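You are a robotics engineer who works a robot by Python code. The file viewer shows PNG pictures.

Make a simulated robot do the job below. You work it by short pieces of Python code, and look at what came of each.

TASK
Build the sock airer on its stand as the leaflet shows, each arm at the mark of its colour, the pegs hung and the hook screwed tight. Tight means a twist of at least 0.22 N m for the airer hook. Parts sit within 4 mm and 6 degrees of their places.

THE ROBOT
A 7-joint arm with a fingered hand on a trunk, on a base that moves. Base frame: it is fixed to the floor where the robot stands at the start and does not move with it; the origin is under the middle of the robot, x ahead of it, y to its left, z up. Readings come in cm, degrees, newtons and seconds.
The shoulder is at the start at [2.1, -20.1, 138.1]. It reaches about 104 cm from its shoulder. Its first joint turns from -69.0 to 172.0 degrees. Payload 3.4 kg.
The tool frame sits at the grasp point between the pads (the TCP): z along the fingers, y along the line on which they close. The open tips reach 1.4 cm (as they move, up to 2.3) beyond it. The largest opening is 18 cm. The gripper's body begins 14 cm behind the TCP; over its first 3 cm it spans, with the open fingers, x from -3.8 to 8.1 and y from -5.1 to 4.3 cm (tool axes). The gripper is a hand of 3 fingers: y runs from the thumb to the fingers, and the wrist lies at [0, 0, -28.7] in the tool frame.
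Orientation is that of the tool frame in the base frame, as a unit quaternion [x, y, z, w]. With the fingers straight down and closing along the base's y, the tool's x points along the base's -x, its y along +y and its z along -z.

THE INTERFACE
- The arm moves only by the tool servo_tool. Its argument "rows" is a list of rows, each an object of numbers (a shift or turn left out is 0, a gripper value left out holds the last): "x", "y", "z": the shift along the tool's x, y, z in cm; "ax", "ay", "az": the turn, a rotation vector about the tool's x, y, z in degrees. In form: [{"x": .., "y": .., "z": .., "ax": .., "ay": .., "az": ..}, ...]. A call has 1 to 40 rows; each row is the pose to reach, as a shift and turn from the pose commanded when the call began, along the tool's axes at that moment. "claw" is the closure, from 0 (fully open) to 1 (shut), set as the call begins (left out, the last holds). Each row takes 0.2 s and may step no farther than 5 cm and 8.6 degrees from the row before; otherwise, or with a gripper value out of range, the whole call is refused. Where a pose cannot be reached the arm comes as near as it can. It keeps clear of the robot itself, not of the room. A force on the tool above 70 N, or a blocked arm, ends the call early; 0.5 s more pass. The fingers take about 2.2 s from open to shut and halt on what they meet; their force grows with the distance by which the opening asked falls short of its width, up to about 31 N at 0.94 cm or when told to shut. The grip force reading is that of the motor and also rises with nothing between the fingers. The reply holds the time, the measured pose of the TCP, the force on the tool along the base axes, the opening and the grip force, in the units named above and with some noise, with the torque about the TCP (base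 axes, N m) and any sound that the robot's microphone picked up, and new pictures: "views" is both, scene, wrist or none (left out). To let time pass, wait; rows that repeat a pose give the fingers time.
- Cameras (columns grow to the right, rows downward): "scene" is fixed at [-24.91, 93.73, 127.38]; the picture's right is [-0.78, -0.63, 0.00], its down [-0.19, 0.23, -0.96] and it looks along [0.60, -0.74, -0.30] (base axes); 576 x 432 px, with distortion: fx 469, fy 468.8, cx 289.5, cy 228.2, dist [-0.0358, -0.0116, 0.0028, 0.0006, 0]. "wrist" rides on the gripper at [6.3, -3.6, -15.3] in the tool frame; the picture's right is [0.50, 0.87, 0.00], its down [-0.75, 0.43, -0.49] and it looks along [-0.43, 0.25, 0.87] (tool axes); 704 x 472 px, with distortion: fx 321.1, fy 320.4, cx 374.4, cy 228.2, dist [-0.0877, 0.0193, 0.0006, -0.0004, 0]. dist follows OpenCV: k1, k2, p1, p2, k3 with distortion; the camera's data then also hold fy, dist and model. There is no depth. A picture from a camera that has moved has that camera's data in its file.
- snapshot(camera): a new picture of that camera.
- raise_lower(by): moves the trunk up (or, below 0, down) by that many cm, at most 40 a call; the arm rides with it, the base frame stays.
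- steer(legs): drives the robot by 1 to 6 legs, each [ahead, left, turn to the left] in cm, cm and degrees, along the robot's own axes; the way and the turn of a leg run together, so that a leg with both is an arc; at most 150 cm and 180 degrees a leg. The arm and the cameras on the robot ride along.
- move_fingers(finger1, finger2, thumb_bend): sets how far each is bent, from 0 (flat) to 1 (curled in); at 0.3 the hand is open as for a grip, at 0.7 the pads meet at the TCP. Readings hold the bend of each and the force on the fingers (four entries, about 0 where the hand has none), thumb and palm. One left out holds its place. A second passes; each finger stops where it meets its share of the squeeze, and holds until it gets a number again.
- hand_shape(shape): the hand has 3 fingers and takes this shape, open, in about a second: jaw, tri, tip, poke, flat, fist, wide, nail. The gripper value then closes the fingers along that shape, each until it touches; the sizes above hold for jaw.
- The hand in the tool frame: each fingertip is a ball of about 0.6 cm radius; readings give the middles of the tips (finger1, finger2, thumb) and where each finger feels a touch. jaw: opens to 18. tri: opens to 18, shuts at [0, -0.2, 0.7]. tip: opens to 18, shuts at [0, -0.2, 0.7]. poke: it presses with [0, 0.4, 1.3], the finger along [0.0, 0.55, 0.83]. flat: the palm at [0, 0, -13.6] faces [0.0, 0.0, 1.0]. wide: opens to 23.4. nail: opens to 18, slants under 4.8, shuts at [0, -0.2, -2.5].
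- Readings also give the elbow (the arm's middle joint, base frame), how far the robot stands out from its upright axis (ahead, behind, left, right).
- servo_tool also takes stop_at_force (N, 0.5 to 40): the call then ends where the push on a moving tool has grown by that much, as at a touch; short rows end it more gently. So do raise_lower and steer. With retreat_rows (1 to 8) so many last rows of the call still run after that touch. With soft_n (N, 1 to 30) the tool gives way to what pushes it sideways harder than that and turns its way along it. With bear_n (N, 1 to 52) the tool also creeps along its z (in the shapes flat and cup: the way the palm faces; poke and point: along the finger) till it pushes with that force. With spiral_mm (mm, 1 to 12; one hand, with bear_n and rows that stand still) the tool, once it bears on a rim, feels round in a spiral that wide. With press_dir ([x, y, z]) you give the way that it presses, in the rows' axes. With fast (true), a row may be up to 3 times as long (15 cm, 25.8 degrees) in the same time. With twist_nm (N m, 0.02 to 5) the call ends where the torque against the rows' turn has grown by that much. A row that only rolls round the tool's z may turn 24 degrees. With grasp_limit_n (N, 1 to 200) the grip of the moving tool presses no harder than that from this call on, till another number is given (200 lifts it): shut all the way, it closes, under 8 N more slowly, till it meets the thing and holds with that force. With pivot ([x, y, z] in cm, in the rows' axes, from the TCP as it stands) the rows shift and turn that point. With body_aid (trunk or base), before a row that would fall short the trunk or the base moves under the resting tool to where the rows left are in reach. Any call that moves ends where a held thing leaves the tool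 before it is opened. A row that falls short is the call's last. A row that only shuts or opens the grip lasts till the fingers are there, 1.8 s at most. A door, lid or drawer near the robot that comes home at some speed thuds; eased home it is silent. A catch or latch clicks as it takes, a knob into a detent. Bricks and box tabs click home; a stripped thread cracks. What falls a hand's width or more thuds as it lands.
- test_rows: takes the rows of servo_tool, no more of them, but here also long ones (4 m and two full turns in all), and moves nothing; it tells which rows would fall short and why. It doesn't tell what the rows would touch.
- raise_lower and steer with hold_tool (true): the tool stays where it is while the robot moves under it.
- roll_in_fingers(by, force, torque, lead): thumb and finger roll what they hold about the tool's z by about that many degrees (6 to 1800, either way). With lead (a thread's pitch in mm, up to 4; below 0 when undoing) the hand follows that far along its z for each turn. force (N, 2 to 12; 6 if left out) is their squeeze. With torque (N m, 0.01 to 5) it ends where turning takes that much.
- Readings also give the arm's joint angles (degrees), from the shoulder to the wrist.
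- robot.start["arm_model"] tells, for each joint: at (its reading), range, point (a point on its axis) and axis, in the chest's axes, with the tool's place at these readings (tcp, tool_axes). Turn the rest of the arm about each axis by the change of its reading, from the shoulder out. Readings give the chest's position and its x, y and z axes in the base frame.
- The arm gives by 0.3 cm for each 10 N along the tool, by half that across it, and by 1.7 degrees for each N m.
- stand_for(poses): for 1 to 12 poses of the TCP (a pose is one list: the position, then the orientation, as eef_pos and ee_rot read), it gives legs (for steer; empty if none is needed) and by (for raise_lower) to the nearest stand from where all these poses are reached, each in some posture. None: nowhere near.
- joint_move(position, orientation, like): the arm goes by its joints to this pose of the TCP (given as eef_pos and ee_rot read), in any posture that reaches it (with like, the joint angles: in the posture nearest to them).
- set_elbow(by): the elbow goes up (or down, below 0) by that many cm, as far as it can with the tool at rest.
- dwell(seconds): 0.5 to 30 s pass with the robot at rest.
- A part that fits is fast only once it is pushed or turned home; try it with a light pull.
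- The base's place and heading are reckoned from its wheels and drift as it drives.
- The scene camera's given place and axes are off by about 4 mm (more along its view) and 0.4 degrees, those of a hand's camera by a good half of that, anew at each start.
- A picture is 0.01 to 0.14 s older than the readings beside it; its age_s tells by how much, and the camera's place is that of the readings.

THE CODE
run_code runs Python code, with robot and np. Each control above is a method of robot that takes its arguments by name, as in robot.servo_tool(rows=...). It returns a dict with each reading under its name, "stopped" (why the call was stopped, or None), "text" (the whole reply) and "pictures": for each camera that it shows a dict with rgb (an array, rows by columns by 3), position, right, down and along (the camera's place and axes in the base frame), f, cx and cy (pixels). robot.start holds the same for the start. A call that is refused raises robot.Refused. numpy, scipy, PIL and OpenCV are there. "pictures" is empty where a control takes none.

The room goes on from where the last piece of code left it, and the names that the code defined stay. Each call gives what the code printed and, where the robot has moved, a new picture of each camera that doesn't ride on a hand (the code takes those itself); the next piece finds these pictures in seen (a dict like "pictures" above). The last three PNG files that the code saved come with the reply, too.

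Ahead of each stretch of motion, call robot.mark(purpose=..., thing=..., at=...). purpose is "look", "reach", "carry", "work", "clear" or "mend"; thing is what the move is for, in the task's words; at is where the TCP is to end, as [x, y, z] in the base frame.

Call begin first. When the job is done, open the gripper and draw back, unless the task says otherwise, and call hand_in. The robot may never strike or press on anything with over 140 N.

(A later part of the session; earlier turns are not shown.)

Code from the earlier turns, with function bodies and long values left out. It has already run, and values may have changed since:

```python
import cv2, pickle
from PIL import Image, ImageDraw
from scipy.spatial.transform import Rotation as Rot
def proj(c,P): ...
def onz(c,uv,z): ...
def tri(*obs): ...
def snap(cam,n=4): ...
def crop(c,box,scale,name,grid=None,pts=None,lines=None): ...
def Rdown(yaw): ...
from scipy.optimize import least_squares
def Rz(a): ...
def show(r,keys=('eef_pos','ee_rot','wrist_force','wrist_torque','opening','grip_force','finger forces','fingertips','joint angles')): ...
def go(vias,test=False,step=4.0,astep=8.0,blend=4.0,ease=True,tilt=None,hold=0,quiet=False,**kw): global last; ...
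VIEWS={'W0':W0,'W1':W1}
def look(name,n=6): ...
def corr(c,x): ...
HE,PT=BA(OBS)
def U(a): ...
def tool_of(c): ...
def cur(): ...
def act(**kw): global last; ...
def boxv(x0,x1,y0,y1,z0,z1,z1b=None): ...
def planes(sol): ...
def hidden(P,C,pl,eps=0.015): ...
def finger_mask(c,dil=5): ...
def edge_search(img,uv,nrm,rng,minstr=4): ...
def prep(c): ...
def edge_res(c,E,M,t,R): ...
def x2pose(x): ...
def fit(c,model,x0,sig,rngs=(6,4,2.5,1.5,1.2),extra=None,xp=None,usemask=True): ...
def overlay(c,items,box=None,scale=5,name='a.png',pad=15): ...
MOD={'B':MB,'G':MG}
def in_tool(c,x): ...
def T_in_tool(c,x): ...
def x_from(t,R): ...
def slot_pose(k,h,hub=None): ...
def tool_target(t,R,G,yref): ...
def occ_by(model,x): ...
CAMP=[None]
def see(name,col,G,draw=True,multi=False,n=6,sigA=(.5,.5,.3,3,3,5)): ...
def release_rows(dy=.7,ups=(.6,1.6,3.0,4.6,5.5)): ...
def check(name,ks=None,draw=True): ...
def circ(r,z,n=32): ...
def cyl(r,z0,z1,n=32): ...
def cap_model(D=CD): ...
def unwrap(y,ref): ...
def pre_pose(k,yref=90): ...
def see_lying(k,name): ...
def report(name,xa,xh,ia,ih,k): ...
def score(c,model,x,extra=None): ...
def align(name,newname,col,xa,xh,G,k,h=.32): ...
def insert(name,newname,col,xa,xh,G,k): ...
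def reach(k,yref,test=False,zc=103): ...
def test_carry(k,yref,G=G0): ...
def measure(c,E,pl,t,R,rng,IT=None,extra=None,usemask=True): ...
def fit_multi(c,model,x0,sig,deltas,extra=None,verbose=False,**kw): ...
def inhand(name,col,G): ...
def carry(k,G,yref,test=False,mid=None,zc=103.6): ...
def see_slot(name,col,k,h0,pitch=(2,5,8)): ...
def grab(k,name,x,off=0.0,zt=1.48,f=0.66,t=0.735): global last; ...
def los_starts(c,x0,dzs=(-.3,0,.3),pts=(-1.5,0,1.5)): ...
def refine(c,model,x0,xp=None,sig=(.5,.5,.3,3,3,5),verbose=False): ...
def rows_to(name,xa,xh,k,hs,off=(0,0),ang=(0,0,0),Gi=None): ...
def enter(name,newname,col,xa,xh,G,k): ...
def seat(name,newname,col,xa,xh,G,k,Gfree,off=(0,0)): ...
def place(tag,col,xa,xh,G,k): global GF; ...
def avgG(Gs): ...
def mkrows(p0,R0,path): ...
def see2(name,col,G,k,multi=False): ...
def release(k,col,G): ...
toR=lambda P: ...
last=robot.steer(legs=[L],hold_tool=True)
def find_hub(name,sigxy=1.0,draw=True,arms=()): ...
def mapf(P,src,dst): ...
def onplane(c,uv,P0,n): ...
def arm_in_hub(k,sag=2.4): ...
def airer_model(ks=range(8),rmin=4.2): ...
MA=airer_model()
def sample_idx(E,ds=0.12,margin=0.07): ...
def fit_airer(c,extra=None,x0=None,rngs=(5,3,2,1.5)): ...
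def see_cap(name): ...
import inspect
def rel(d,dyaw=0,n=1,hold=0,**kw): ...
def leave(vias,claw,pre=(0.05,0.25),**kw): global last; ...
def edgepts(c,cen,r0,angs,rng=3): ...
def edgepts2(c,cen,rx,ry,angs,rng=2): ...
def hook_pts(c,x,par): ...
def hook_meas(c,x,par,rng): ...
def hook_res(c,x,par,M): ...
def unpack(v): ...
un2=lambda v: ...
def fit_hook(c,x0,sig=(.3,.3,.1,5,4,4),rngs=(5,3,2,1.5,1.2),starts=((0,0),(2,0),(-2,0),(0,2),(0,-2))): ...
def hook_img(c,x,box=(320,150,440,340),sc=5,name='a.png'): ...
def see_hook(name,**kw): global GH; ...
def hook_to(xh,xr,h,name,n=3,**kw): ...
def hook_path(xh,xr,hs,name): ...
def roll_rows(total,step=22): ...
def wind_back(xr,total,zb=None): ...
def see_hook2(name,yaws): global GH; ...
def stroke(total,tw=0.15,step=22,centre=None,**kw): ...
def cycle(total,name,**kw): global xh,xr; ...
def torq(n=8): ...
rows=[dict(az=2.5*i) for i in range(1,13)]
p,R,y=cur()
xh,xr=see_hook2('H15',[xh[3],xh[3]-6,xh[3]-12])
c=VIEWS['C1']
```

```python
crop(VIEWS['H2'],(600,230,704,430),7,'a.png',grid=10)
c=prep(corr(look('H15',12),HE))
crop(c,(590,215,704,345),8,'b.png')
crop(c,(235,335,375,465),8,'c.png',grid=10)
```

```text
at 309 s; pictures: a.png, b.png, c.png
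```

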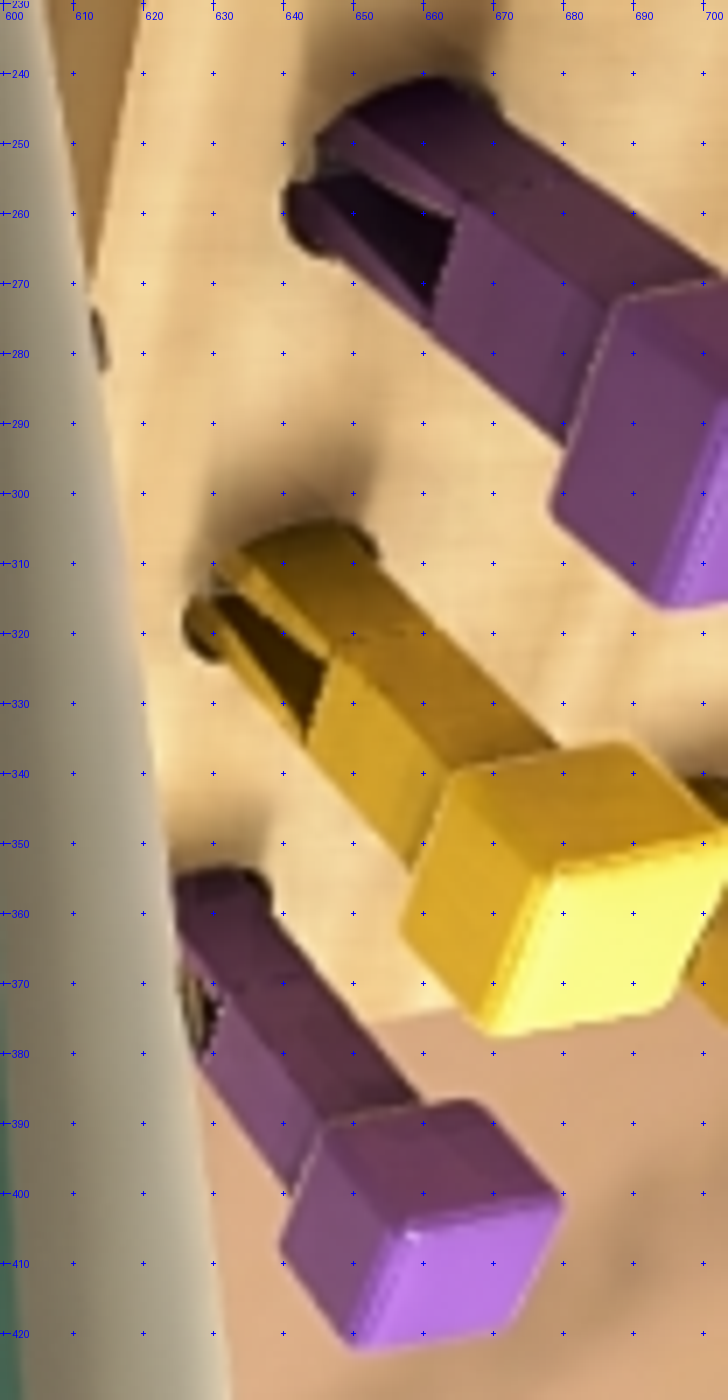

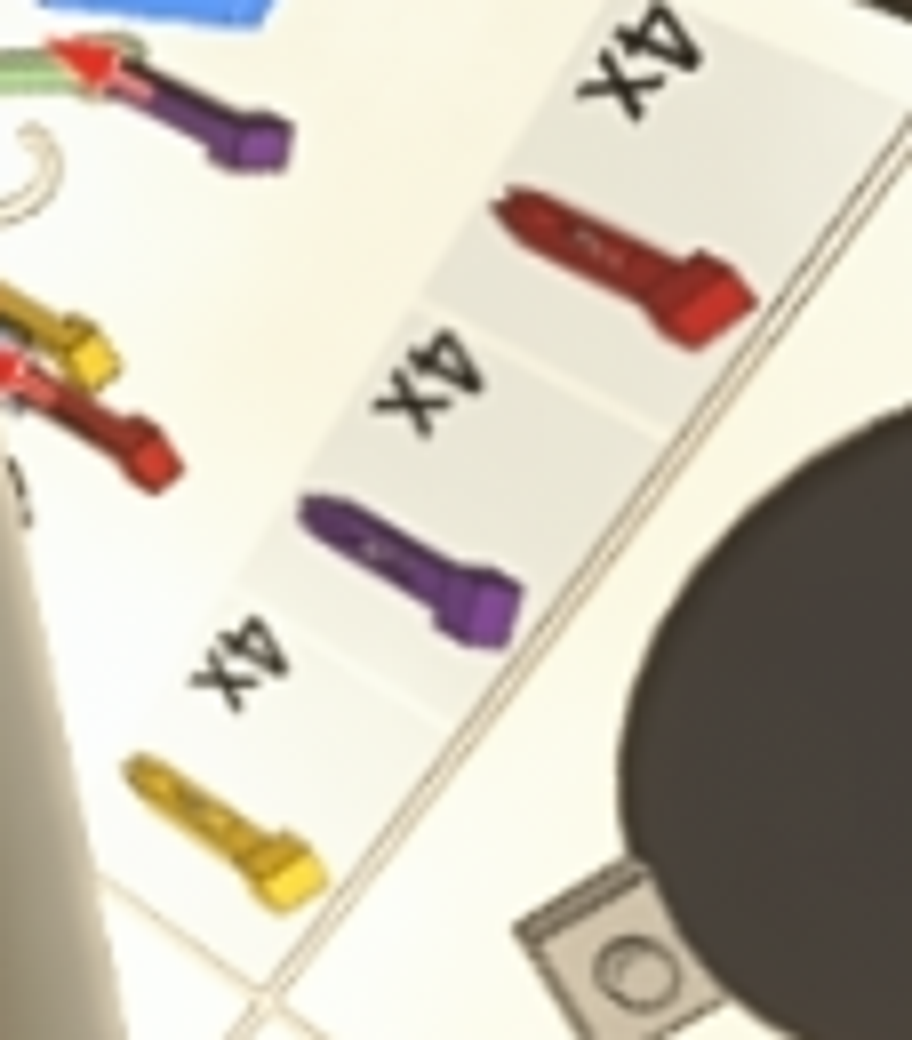

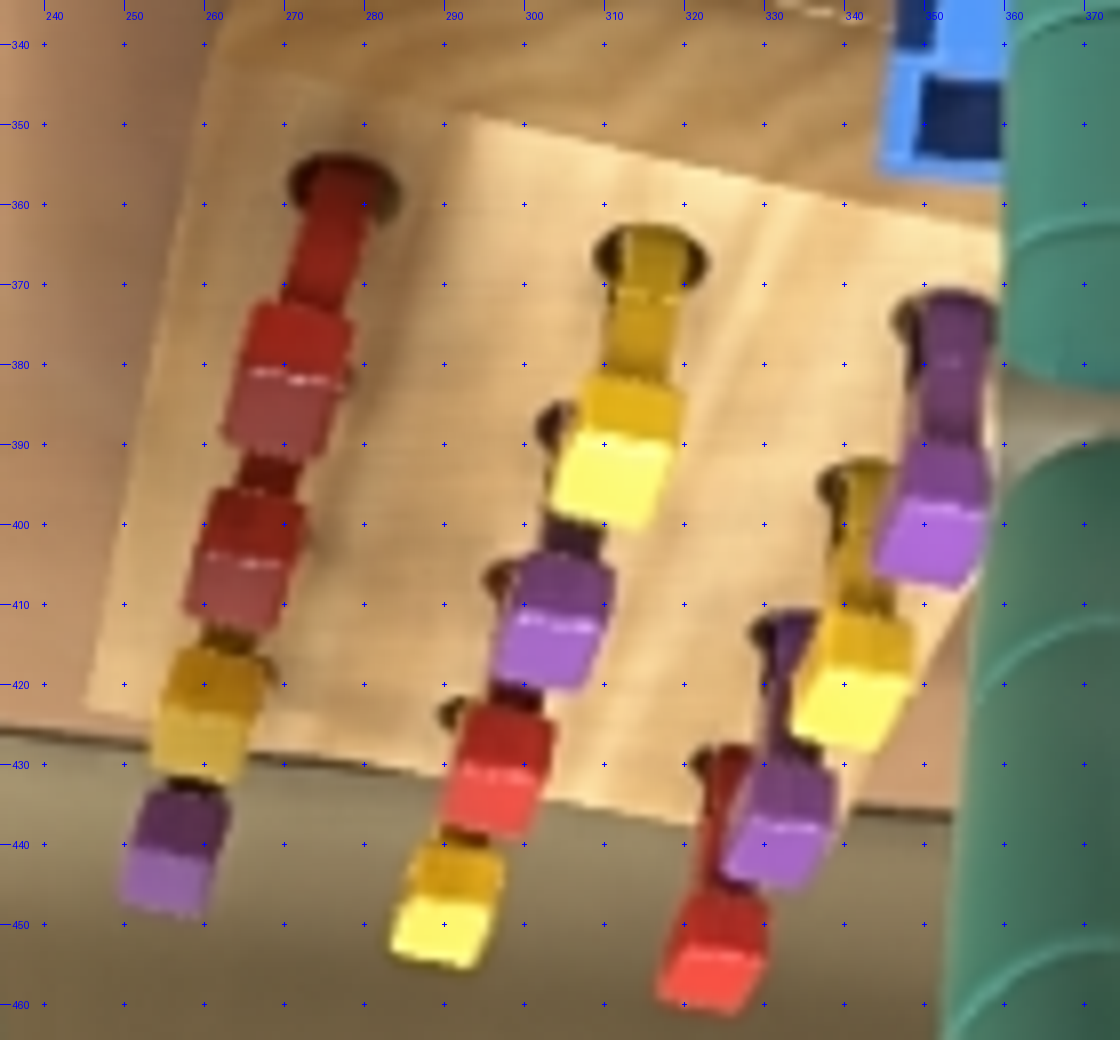

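```python
c1,c2,c3,c15=[prep(corr(VIEWS[k],HE)) for k in('H1','H2','H3','H15')]
print(tri((c1,np.array([665,150.5])),(c2,np.array([686,364.])),(c15,np.array([341,424.]))))
print(tri((c1,np.array([688,200.5])),(c2,np.array([665,412.5])),(c15,np.array([350.5,402.7]))))
print(tri((c1,np.array([635.5,88.])),(c15,np.array([331,441.5]))))
def boxedges(V):
    E=[]
    for i in range(8):
        for b in(1,2,4):
            if not i&b: E.append((V[i],V[i|b]))
    return E
def pegmodel(par,legs=True,L=None):
    hx,hy,hz,bx,by,ls=par
    H=boxv(-hx/2,hx/2,-hy/2,hy/2,-hz,0);L=3.6 if L is None else L
    S=boxv(-bx/2,bx/2,-by/2,by/2,-L,-hz)
    E=boxedges(H)
    for sx in(-1,1):
        for sy in(-1,1): E.append((np.array([sx*bx/2,sy*by/2,-hz]),np.array([sx*bx/2,sy*by/2,-L])))
    for sy in(-1,1): E.append((np.array([-bx*.3,sy*by/2,-hz-ls]),np.array([bx*.3,sy*by/2,-hz-ls])))
    return np.array(E),[H,S]
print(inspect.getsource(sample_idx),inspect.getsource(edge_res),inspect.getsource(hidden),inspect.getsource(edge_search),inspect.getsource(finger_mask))
```

```text
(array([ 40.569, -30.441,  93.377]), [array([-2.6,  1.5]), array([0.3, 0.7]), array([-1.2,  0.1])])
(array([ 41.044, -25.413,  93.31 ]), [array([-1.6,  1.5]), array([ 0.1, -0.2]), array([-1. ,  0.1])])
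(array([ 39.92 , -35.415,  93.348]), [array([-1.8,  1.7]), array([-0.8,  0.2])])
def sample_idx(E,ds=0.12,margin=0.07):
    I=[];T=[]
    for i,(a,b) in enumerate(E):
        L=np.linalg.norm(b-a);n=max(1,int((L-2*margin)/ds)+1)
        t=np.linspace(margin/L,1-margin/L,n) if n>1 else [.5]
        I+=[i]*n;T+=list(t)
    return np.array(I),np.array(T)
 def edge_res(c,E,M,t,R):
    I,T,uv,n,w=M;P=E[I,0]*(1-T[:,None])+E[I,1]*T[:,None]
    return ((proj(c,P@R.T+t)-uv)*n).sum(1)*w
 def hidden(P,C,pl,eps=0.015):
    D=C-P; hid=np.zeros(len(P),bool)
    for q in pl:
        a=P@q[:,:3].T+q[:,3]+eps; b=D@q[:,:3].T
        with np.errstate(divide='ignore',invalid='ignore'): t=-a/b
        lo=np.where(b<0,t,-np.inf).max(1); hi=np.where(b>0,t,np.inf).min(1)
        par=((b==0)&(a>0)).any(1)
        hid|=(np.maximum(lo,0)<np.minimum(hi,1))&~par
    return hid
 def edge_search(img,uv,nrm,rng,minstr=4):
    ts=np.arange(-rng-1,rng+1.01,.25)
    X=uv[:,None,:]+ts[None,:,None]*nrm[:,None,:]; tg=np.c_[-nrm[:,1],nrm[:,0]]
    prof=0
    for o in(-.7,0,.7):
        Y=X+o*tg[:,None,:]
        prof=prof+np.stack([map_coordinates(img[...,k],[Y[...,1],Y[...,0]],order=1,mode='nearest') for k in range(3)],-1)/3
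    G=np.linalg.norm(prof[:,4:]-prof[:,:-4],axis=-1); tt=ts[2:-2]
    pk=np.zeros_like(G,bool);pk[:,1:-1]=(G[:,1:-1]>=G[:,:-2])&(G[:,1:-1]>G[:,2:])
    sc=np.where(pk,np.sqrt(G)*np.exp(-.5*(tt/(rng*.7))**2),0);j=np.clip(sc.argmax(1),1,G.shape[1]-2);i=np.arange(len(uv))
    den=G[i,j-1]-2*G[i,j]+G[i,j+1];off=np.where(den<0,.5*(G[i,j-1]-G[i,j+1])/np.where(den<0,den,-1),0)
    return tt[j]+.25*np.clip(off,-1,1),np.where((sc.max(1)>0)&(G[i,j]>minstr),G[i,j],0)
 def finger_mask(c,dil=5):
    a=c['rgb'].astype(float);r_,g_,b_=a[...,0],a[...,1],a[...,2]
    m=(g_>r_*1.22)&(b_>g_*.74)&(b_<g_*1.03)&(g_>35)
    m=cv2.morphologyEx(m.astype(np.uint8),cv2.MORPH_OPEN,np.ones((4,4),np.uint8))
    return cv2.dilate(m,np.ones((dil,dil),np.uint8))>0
at 309 s; pictures: none, as the robot has not moved
```

```python
# grid: i along +x rows (0..2), j along y (0..3)
COL={(0,0):'P',(0,1):'Y',(0,2):'R',(0,3):'R',(1,0):'Y',(1,1):'R',(1,2):'P',(1,3):'Y',(2,0):'R',(2,1):'P',(2,2):'Y',(2,3):'P'}
def gridpos(g,i,j): return g[:2]+g[3]*(i-2)*U(g[2]-90)[:2]+g[3]*(j-2)*U(g[2])[:2]
g=np.array([40.5,-30.42,83.6,5.0]);ZP=93.35
keys=list(COL)
vs=[c1,c2,c3,c15]+[prep(corr(VIEWS[k],HE)) for k in('H12b','H14')]
def unp(v):
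    par=v[:6];z=v[6];X={k:np.r_[v[7+3*n:9+3*n],z,v[9+3*n],0,0] for n,k in enumerate(keys)};o=v[43:].reshape(-1,3);return par,X,o
v0=np.r_[2.0,1.55,1.3,1.3,1.0,1.6,ZP,np.concatenate([np.r_[gridpos(g,*k),83.6] for k in keys]),np.zeros(3*len(vs))]
v0[43:46]=[.1,.1,0];v=v0.copy()
def occ_pegs(c,M,X,skip):
    pl=[];
    for k,x in X.items():
        if k!=skip:
            t,R=x2pose(x);pl+=planes([(s-s.mean(0))*1.08@R.T+s.mean(0)@R.T+t for s in M[1]])
    return lambda P:hidden(P,c['position'],pl,eps=0)
def greymask(c):
    # finger links in grey: fixed regions of the wrist picture
    m=np.zeros(c['rgb'].shape[:2],np.uint8)
    cv2.fillPoly(m,[np.array([(128,175),(215,175),(240,472),(95,472)]),np.array([(535,175),(610,175),(640,472),(520,472)]),np.array([(355,230),(398,230),(402,472),(345,472)])],1)
    return m>0
for c in vs: c['_mask']=finger_mask(c)|greymask(c)
for rng in (4,3,2,1.5,1.2):
    par,X,o=unp(v);M=pegmodel(par);IT=sample_idx(M[0]);pl=planes(M[1]);Ms=[]
    for vi,c in enumerate(vs):
        for k in keys:
            t,R=x2pose(X[k]);cc=dict(c);cc['position']=c['position']-o[vi]
            uv=proj(cc,t)
            if not(-20<uv[0]<724 and -20<uv[1]<492) or (t-c['position'])@c['along']<.55*np.linalg.norm(t-c['position']): continue
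            m=measure(cc,M[0],pl,t,R,rng,IT,occ_pegs(cc,M,X,k))
            if len(m[0])>12: Ms.append((vi,k,m))
    def f(v):
        par,X,o=unp(v);E=pegmodel(par)[0];out=[]
        for vi,k,m in Ms:
            t,R=x2pose(X[k]);e=edge_res(vs[vi],E,m,t+o[vi],R);kk=max(.3,rng/4);out.append(np.sign(e)*kk*np.sqrt(np.log1p((e/kk)**2)))
        pr=(v-v0)[7:43].reshape(-1,3)/[.2,.2,2]*.5
        return np.r_[np.concatenate(out),o.ravel()/.1*1.5,pr.ravel()]
    r=least_squares(f,v,max_nfev=8);v=r.x
par,X,o=unp(v);print(par,v[6]);print(o)
for k in keys: print(k,COL[k],X[k][[0,1,3]],X[k][:2]-gridpos(g,*k))
M=pegmodel(par)
overlay(c1,[(M,x+np.r_[o[0],0,0,0]) for k,x in X.items() if k[0]>0],box=(530,0,704,225),scale=6,name='a.png')
overlay(c2,[(M,x+np.r_[o[1],0,0,0]) for k,x in X.items() if k[0]>1],box=(600,230,704,430),scale=6,name='b.png');
```

```text
[2.111 1.503 1.064 1.363 0.963 1.666] 93.3998954556384
[[-0.144 -0.024  0.002]
 [-0.023  0.003 -0.048]
 [-0.056 -0.011 -0.01 ]
 [ 0.122  0.073 -0.092]
 [ 0.04  -0.029  0.104]
 [ 0.071 -0.007  0.043]]
(0, 0) P [ 29.411 -39.272  82.   ] [-0.036 -0.029]
(0, 1) Y [ 30.024 -34.26   83.5  ] [0.019 0.014]
(0, 2) R [ 30.628 -29.281  84.646] [0.066 0.024]
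(0, 3) R [ 31.203 -24.301  84.045] [0.084 0.036]
(1, 0) Y [ 34.394 -39.847  82.775] [-0.023 -0.047]
(1, 1) R [ 35.    -34.791  84.433] [0.026 0.04 ]
(1, 2) P [ 35.589 -29.807  83.33 ] [0.058 0.056]
(1, 3) Y [ 36.143 -24.891  82.824] [0.055 0.002]
(2, 0) R [ 39.394 -40.335  83.997] [0.008 0.022]
(2, 1) P [ 39.957 -35.365  84.161] [0.014 0.024]
(2, 2) Y [ 40.532 -30.41   84.202] [0.032 0.01 ]
(2, 3) P [ 41.116 -25.458  84.762] [ 0.058 -0.007]
at 309 s; pictures: a.png, b.png
```

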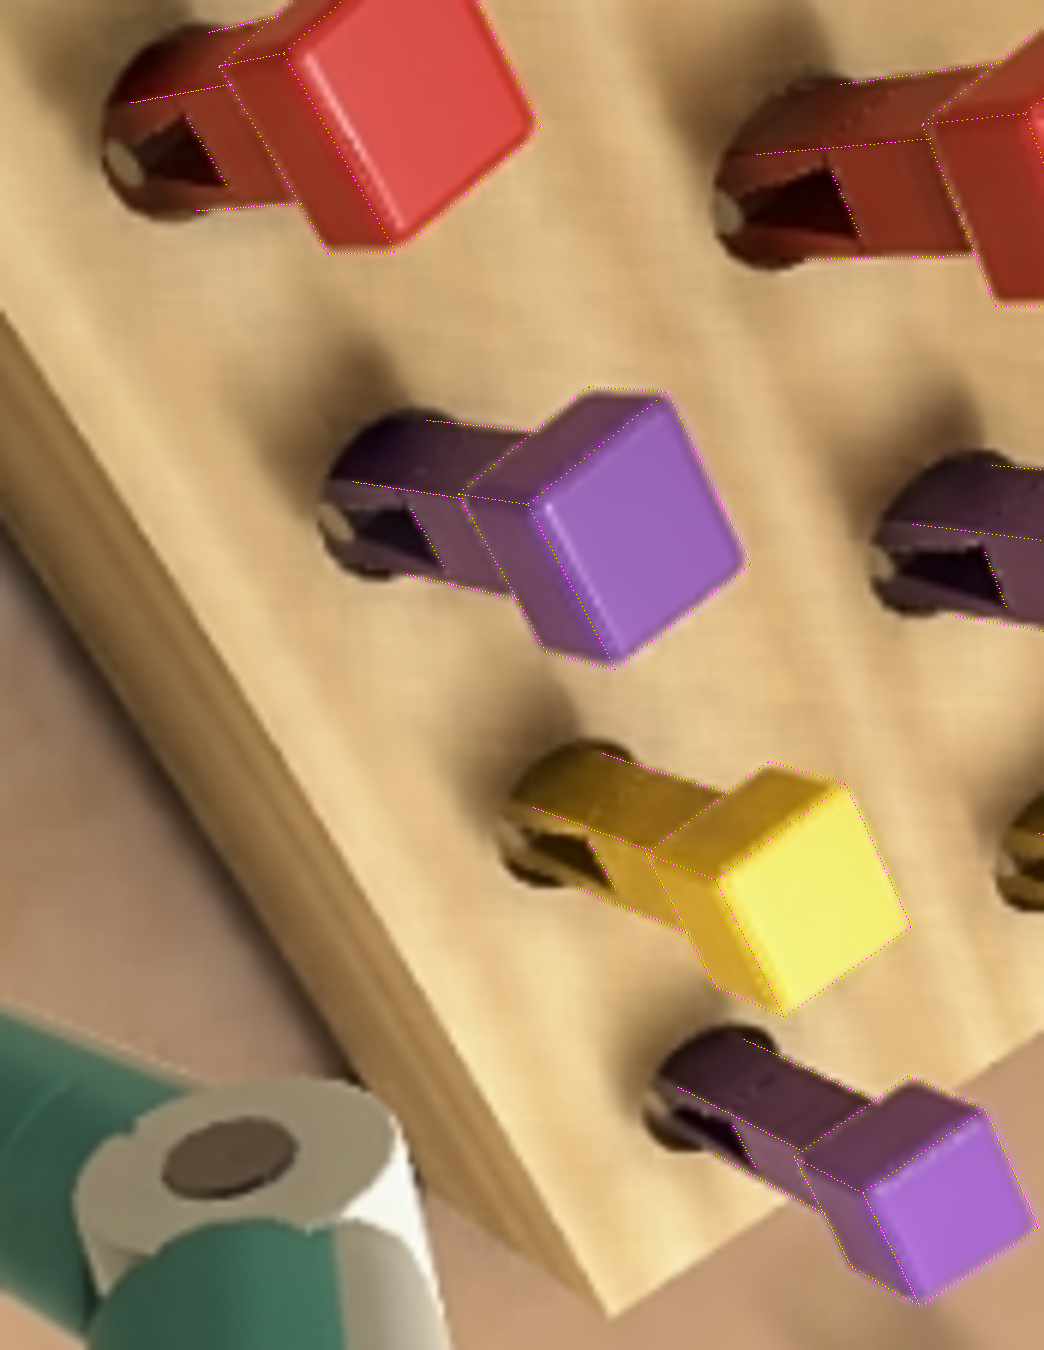

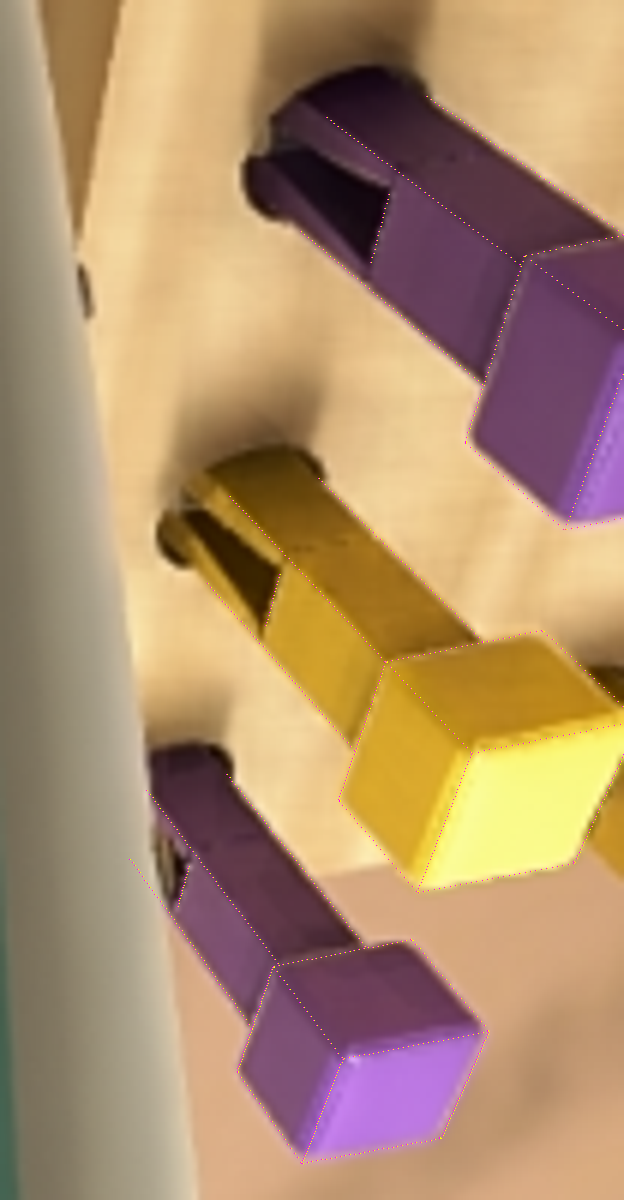

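```python
PP=par.copy();ZP=93.40;PEG={k:np.r_[gridpos(np.array([40.53,-30.40,83.4,5.0]),*k),ZP,83.6,0,0] for k in keys}
MP=pegmodel(PP)
p,R,y=cur()
robot.mark(purpose='clear',thing='hook',at=[38.3,4.7,110.5])
act(rows=[dict(z=0)],claw=0.70)
x=PEG[(0,3)]
robot.mark(purpose='reach',thing='red peg',at=[float(x[0]),float(x[1]),93.6])
go([(xr[0],xr[1],p[2]+2,y),(xr[0],xr[1],113,y),(x[0],x[1],105,168),(x[0],x[1],96.8,173.6)],blend=3.0)
c=prep(corr(look('G0',10),HE))
overlay(c,[(MP,x) for x in PEG.values()],box=(0,0,704,472),scale=2,name='a.png');
```

```text
stopped: None | eef_pos: [38.18, 4.69, 100.64] | ee_rot: [0.814, 0.58, -0.002, -0.003] | wrist_force: [0.9, -0.5, 0.2] | wrist_torque: [-0.02, 0.01, 0.03] | opening: 5.31 | grip_force: 0.0 | finger forces: [0.0, 0.1, 0.0, 0.0, 0.1, 0.0] | fingertips: [[2.85, 1.62, 0.73], [-2.91, 1.61, 0.69], [-0.06, -3.39, 0.64]] | joint angles: [67.2, 27.6, -76.0, 110.2, 72.0, -99.5, 107.6]
stopped: None | eef_pos: [31.07, -24.45, 96.8] | ee_rot: [0.057, 0.998, -0.001, -0.001] | wrist_force: [0.2, 0.5, -0.1] | wrist_torque: [0.01, 0.0, 0.01] | opening: 5.33 | grip_force: 0.1 | finger forces: [0.0, 0.0, 0.0, 0.0, 0.0, 0.1] | fingertips: [[2.97, 1.68, 0.66], [-2.91, 1.61, 0.69], [-0.04, -3.3, 0.84]] | joint angles: [65.3, 73.4, -85.9, 134.3, 71.1, -81.4, -11.5]
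at 315 s; pictures: scene, a.png
```

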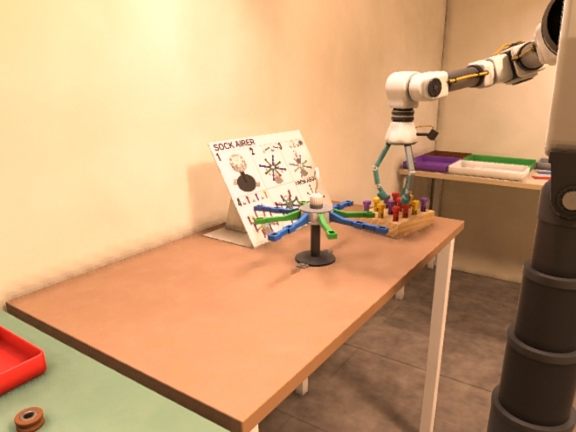

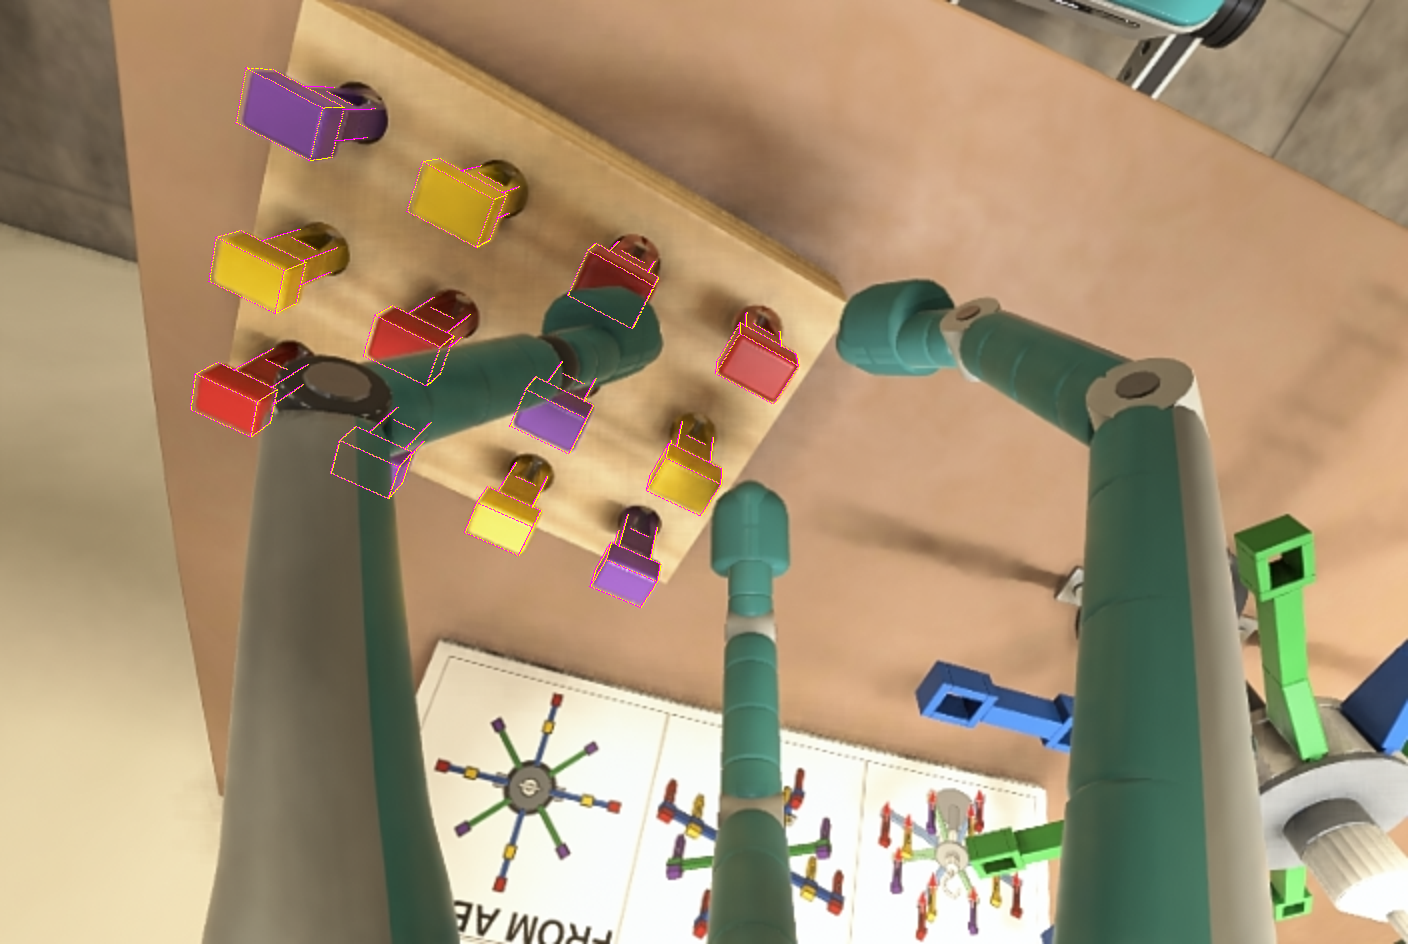

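```python
c=prep(corr(VIEWS['G0'],HE));c['_mask']=finger_mask(c)|greymask(c)
G0=np.array([gridpos(np.array([40.53,-30.40,83.4,5.0]),1,1.5)[0],gridpos(np.array([40.53,-30.40,83.4,5.0]),1,1.5)[1],ZP,83.4,0,0])
def pegloc(k): return np.array([5*(k[1]-1.5),-5*(k[0]-1),0])
def blockmodel(ks,bp):
    zb,rh,a,b=bp;E=[];S=[]
    for k in keys:
        o=pegloc(k)
        if k in ks: E+=list(MP[0]+o);S+=[s+o for s in MP[1]]+[boxv(-.68,.68,-.48,.48,zb,-3.5)+o]
        E+=[(p0+o,p1+o) for p0,p1 in circ(rh,zb,16)]
    V=boxv(-a,a,-b,b,zb-3,zb);E+=[(p0,p1) for p0,p1 in boxedges(V) if p0[2]==zb and p1[2]==zb]
    return np.array(E),S
for uv in ((422.5,150),(334,291.5),(151,0)):
    print(Rz(83.4).T@(onz(c,np.array(uv,float),89.3)-G0[:3]))
bp=np.array([-4.1,.86,10.3,7.8]);x=G0.copy()
for rng in (4,2.5,1.5,1.2):
    MB=blockmodel(keys,bp);m=measure(c,MB[0],planes(MB[1]),*x2pose(x),rng)
    def f(v):
        e=edge_res(c,blockmodel(keys,v[6:])[0],m,*x2pose(v[:6]));kk=max(.3,rng/4);return np.r_[np.sign(e)*kk*np.sqrt(np.log1p((e/kk)**2)),(v[:6]-G0)/[.3,.3,.1,1,.15,.15]*.6]
    r=least_squares(f,np.r_[x,bp]);x,bp=r.x[:6],r.x[6:]
print(x,bp);BP=bp.copy()
overlay(c,[(blockmodel(keys,BP),x)],box=(80,0,440,320),scale=4,name='a.png');
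```

```text
[ 9.789  7.54  -4.1  ]
[10.175 -7.476 -4.1  ]
[-9.956  7.281 -4.1  ]
[ 35.305 -32.249  93.251  83.335   0.076   0.055] [-3.913  0.95  10.     7.74 ]
at 315 s; pictures: a.png
```

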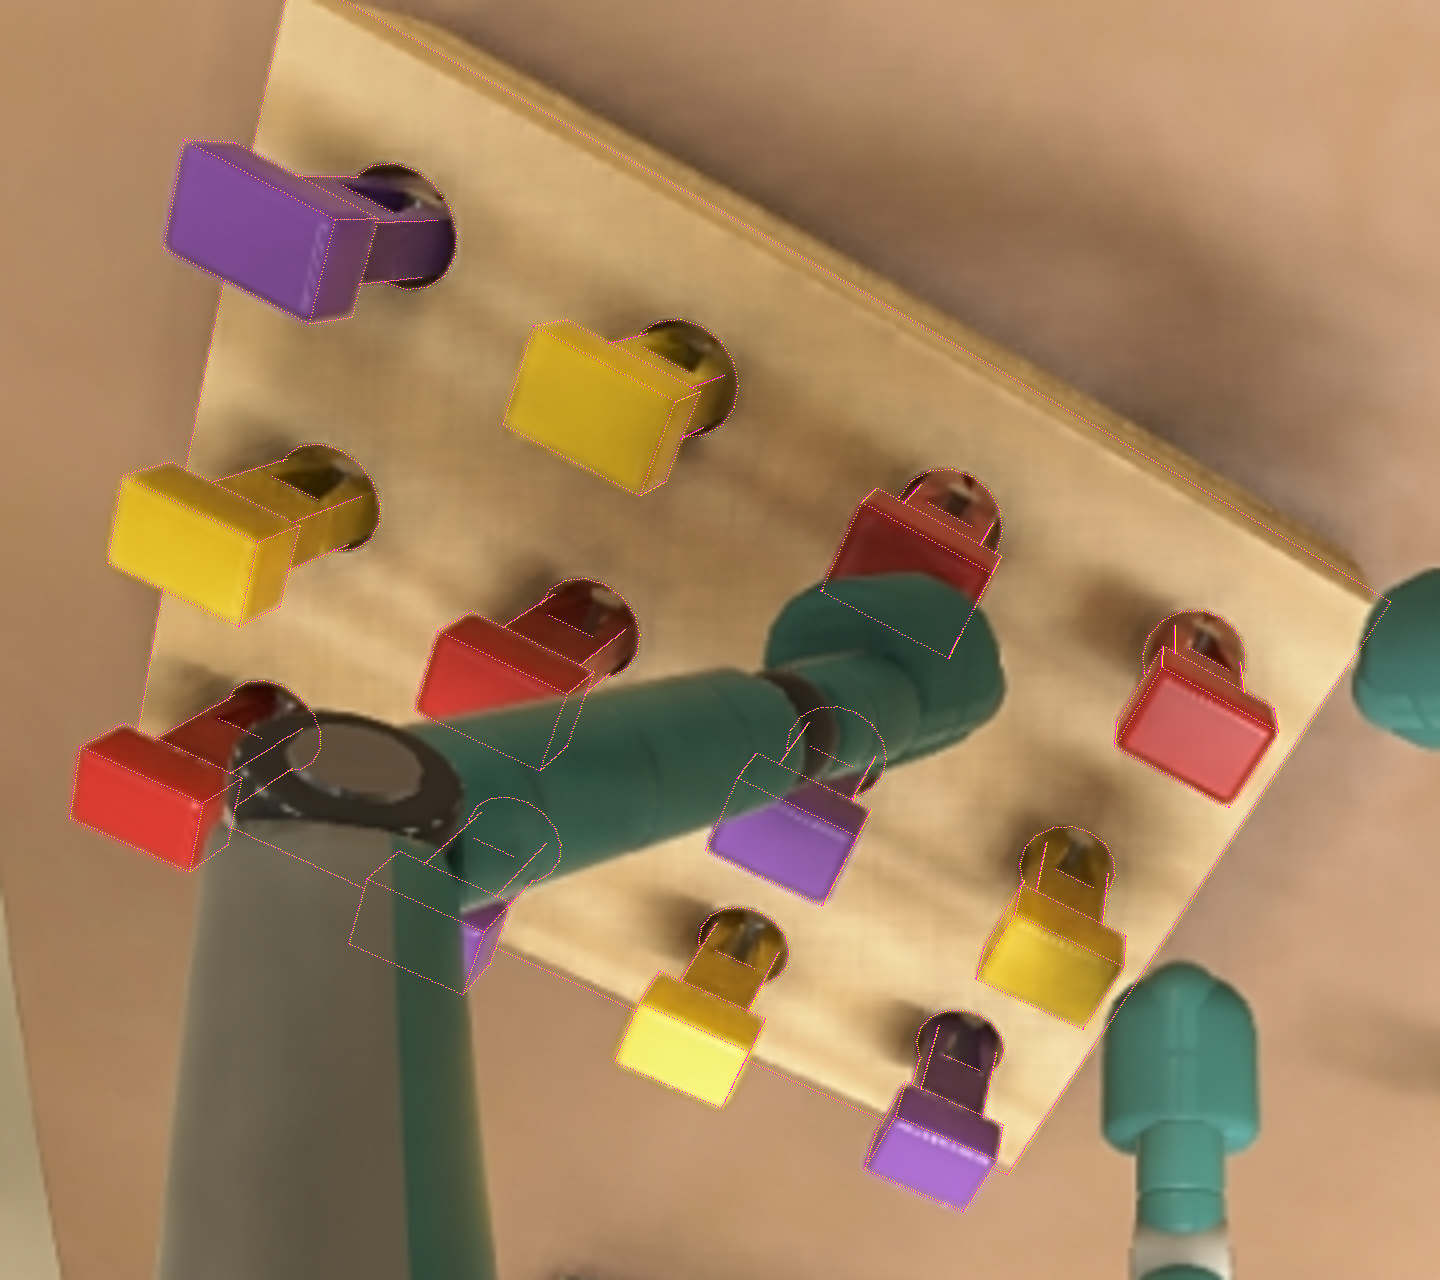

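```python
BP[2:]=[10,7.5];LEFT=list(keys);XB=x.copy()
def wv(name,n=6):
    c=prep(corr(look(name,n),HE));c['_mask']=finger_mask(c)|greymask(c);CAMP[0]=c['position'];return c
def see_block(name,key,img=False):
    global XB
    c=wv(name);MB=blockmodel(LEFT,BP)
    x,inf=fit(c,MB,XB,[.4,.4,.12,1,.15,.15],rngs=(6,3.5,2,1.3),xp=np.r_[XB[:2],93.3,83.4,0,0])
    t,R=x2pose(x);xp=x_from(t+R@pegloc(key),R);g=T_in_tool(VIEWS[name],xp)
    print(name,'block',x,inf['n'],inf['med'],'| peg in tool',g[0],'yaw in tool',np.degrees(np.arctan2(g[1][1,0],g[1][0,0])).round(1))
    XB=x
    if img: overlay(c,[(MB,x)],box=(180,40,580,340),scale=3,name='a.png')
    return xp
PIN=np.array([0,.1,.14])
def down_to(xp,name,h=0,claw=0.80,n=3):
    p,R=tool_of(VIEWS[name]);y=cur()[2];yt=xp[3]+90;yt=y+((yt-y+90)%180-90);Rt=Rdown(yt);pt=xp[:3]+[0,0,h]-Rt@PIN
    rv=Rot.from_matrix(R.T@Rt).as_rotvec()
    fr={1:[(1,1)],2:[(1,.6),(1,1)],3:[(.7,.4),(1,.82),(1,1)]}[n]
    path=[(p+(pt-p)*np.array([a,a,b]),R@Rot.from_rotvec(rv*a).as_matrix()) for a,b in fr]
    return act(rows=mkrows(p,R,path),claw=claw,stop_at_force=4,quiet=True)
xp=see_block('G1',(0,3))
down_to(xp,'G1');show(last)
xp=see_block('G1b',(0,3),img=True)
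```

```text
G1 block [ 35.298 -32.248  93.258  83.354   0.057   0.071] 1766 0.18 | peg in tool [-0.036  0.346  3.484] yaw in tool 90.2
stopped: None | eef_pos: [31.37, -24.02, 93.32] | ee_rot: [0.057, 0.998, -0.001, 0.003] | wrist_force: [-0.5, -0.3, -0.6] | wrist_torque: [-0.03, -0.01, 0.01] | opening: 3.55 | grip_force: 0.1 | finger forces: [0.0, 0.0, 0.1, 0.0, 0.0, 0.0] | fingertips: [[2.07, 1.16, 0.71], [-2.06, 1.22, 0.65], [-0.05, -2.51, 0.7]] | joint angles: [61.8, 71.5, -87.7, 131.9, 66.0, -78.2, -10.8]
G1b block [ 35.181 -32.284  93.454  83.334  -0.002   0.024] 1859 0.21 | peg in tool [ 0.201 -0.066  0.03 ] yaw in tool 90.1
at 316 s; pictures: scene, a.png
```

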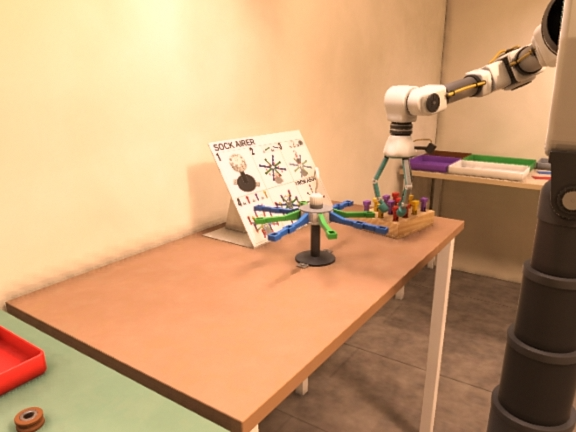

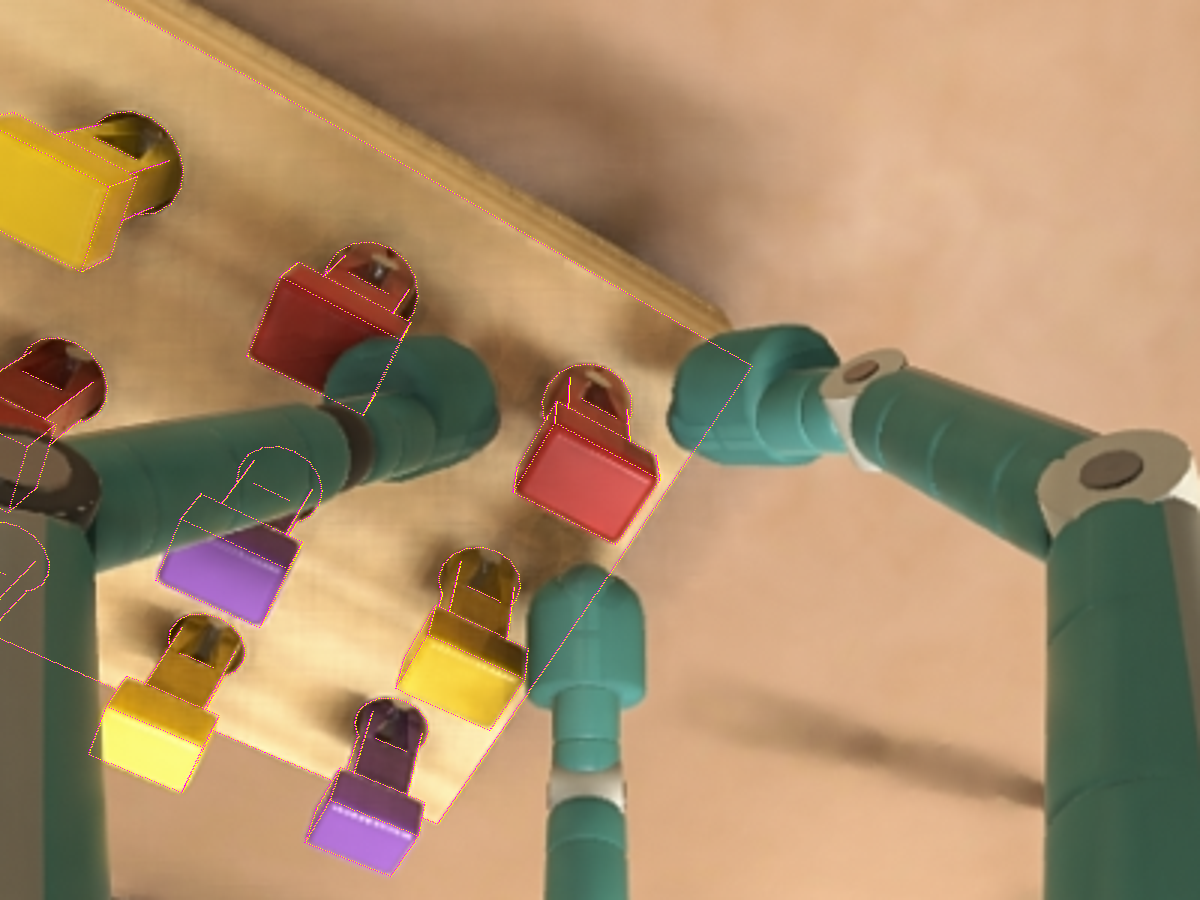

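```python
def close_on(xp,name,force=10):
    g=T_in_tool(VIEWS[name],xp)[0]-PIN;r=dict(x=float(g[0]),y=float(g[1]),z=float(g[2]))
    return act(rows=[r,r,r,r],claw=1,grasp_limit_n=force)
close_on(xp,'G1b');print(last['touch'])
c=wv('G1c',8)
MP6=pegmodel(PP,L=3.9)
xq,inf=fit_multi(c,MP6,xp,[.3,.3,.08,4,2,2],[(0,0,0,0),(.1,0,0,0),(-.1,0,0,0),(0,.1,0,0),(0,-.1,0,0)],rngs=(3,2,1.3));print(xq,inf,T_in_tool(VIEWS['G1c'],xq))
overlay(c,[(MP6,xq)],box=(325,145,425,245),scale=10,name='a.png');
```

```text
stopped: None | eef_pos: [31.13, -24.19, 93.47] | ee_rot: [0.057, 0.998, 0.0, 0.003] | wrist_force: [0.4, 0.1, 0.9] | wrist_torque: [0.01, -0.07, 0.01] | opening: 1.49 | grip_force: 10.2 | finger forces: [7.9, 7.6, 0.0, 0.0, 8.7, 0.0] | fingertips: [[1.16, 0.56, 0.69], [-1.31, 0.71, 0.63], [-0.05, -1.2, 0.62]] | joint angles: [61.7, 71.9, -87.7, 132.3, 66.0, -78.2, -10.7]
[[0.75, 0.54, 0.69], [-0.85, 0.72, 0.76], [0.0, -0.71, 0.67]]
[ 31.285 -24.047  93.452  82.097   1.086   1.406] {'n': 61, 'med': 0.2, 'sd': array([0.033, 0.023, 0.071, 0.861, 0.68 , 0.496])} (array([-0.134,  0.228, -0.007]), array([[-0.023,  0.999, -0.031],
       [ 1.   ,  0.023,  0.017],
       [ 0.018, -0.031, -0.999]]))
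at 318 s; pictures: scene, a.png
```

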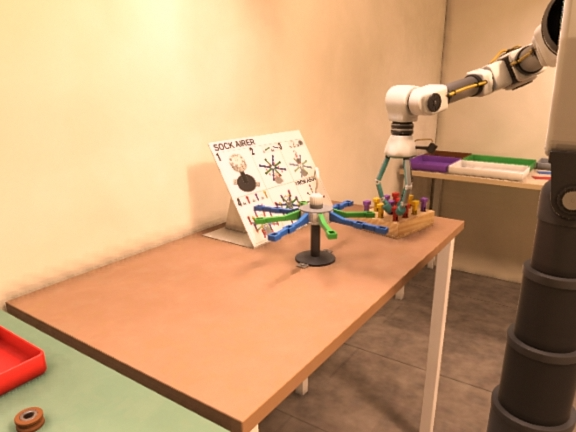

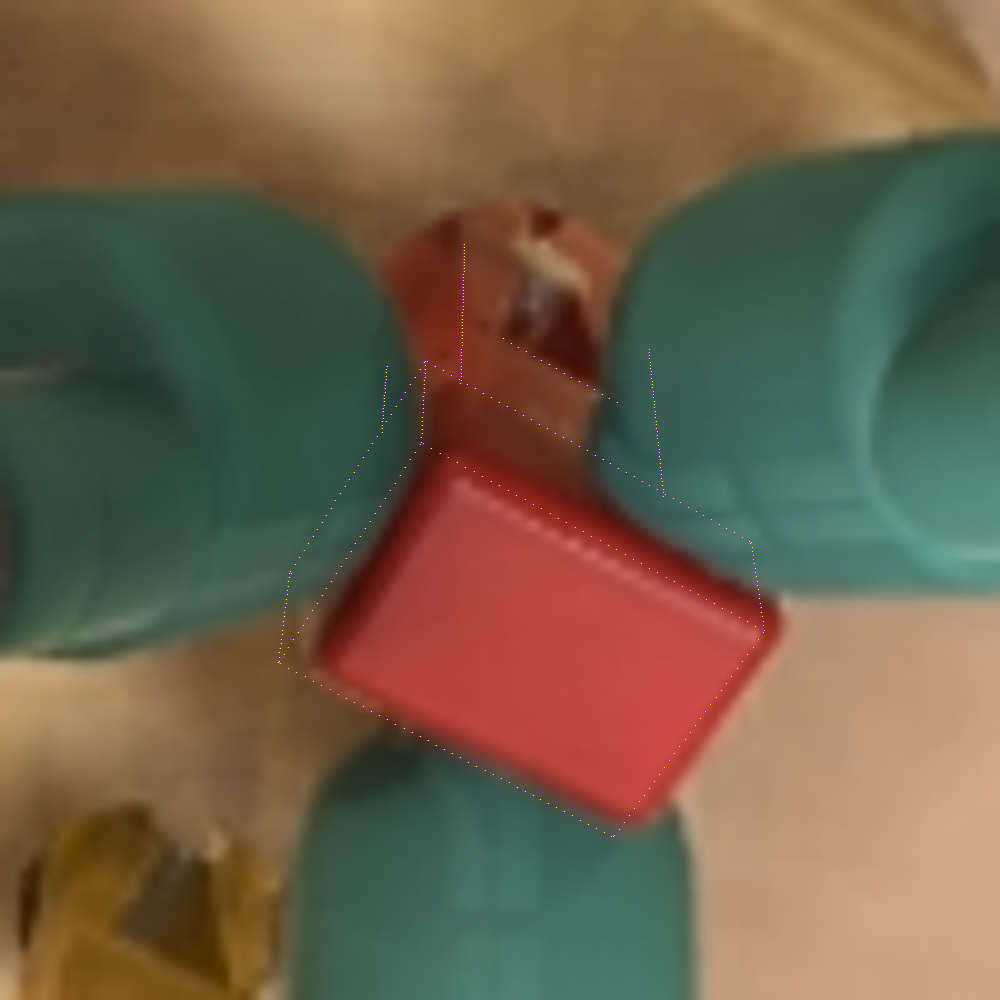

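```python
print(MA[0].shape,len(MA[1]))
B=MOD['B'];print([ (s.min(0).round(2).tolist(),s.max(0).round(2).tolist()) for s in B[1]])
print([ (s.min(0).round(2).tolist(),s.max(0).round(2).tolist()) for s in MOD['G'][1]])
print(arm_in_hub(6))
```

```text
(312, 2, 3) 68
[([-0.28, -0.58, 0.0], [0.28, 0.58, 2.1]), ([0.28, -0.24, 0.0], [1.1, 0.24, 2.1]), ([1.1, -0.5, 0.0], [4.54, 0.5, 2.1]), ([4.54, -0.5, 0.0], [7.34, 0.5, 1.16]), ([7.34, -0.95, 0.0], [7.73, 0.95, 1.16]), ([7.73, -0.95, 0.0], [9.25, -0.56, 1.16]), ([9.25, -0.95, 0.0], [9.64, 0.95, 1.16]), ([7.73, 0.56, 0.0], [9.25, 0.95, 1.16]), ([9.64, -0.5, 0.0], [12.84, 0.5, 1.16]), ([12.84, -0.95, 0.0], [13.23, 0.95, 1.16]), ([13.23, -0.95, 0.0], [14.75, -0.56, 1.16]), ([14.75, -0.95, 0.0], [15.14, 0.95, 1.16]), ([13.23, 0.56, 0.0], [14.75, 0.95, 1.16])]
[([-0.28, -0.58, 0.0], [0.28, 0.58, 2.1]), ([0.28, -0.24, 0.0], [1.1, 0.24, 2.1]), ([1.1, -0.5, 0.0], [4.54, 0.5, 2.1]), ([4.54, -0.5, 0.0], [9.34, 0.5, 1.16]), ([9.34, -0.95, 0.0], [9.73, 0.95, 1.16]), ([9.73, -0.95, 0.0], [11.25, -0.56, 1.16]), ([11.25, -0.95, 0.0], [11.64, 0.95, 1.16]), ([9.73, 0.56, 0.0], [11.25, 0.95, 1.16])]
(array([-0.  , -3.  , -2.23]), array([[-0.   ,  1.   , -0.   ],
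       [-0.999, -0.   , -0.042],
       [-0.042,  0.   ,  0.999]]))
at 318 s; pictures: none, as the robot has not moved
```

```python
XA=np.array([38.25,4.68,97.76,4.5,0,0])
RX={'R':13.99,'Y':8.49,'P':10.49}
def ring_pose(k,col,xa=None):
    """centre of the ring's top face, and its axes"""
    t,R=x2pose(XA if xa is None else xa);ta,Ra=arm_in_hub(k)
    return t+R@(ta+Ra@np.array([RX[col],0,1.16])),R@Ra
tr,Rr=ring_pose(6,'R');print(tr)
p,R,y=cur();GP=(np.array([-.07,.33,0]),Rdown(173.6).T@Rz(83.4))
yt=184.5;tg=tr+[0,0,9.0]-Rdown(yt)@GP[0]
robot.mark(purpose='carry',thing='red peg',at=[float(tg[0]),float(tg[1]),float(tr[2]+1.2)])
LEFT.remove((0,3))
go([(p[0],p[1],p[2]+5,y),(p[0],p[1],tg[2]+1,y),(tg[0],tg[1],tg[2],yt)],blend=3.5,step=3.0)
c=wv('R6a',10)
crop(c,(300,110,450,260),8,'a.png',grid=10)
s=snap('scene',8);crop(s,(330,150,420,250),10,'b.png',grid=10);
```

```text
[ 39.586 -12.294  96.103]
stopped: None | eef_pos: [39.51, -12.56, 105.14] | ee_rot: [-0.039, 0.999, -0.002, 0.0] | wrist_force: [-1.2, 0.2, -0.2] | wrist_torque: [0.01, 0.02, 0.0] | opening: 1.55 | grip_force: 9.7 | finger forces: [9.9, 9.8, 0.1, 0.0, 7.2, 0.1] | fingertips: [[1.16, 0.56, 0.69], [-1.12, 0.74, 0.73], [-0.06, -1.08, 0.58]] | joint angles: [77.1, 52.4, -80.3, 121.2, 82.8, -93.8, -16.7]
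at 321 s; pictures: scene, a.png, b.png
```

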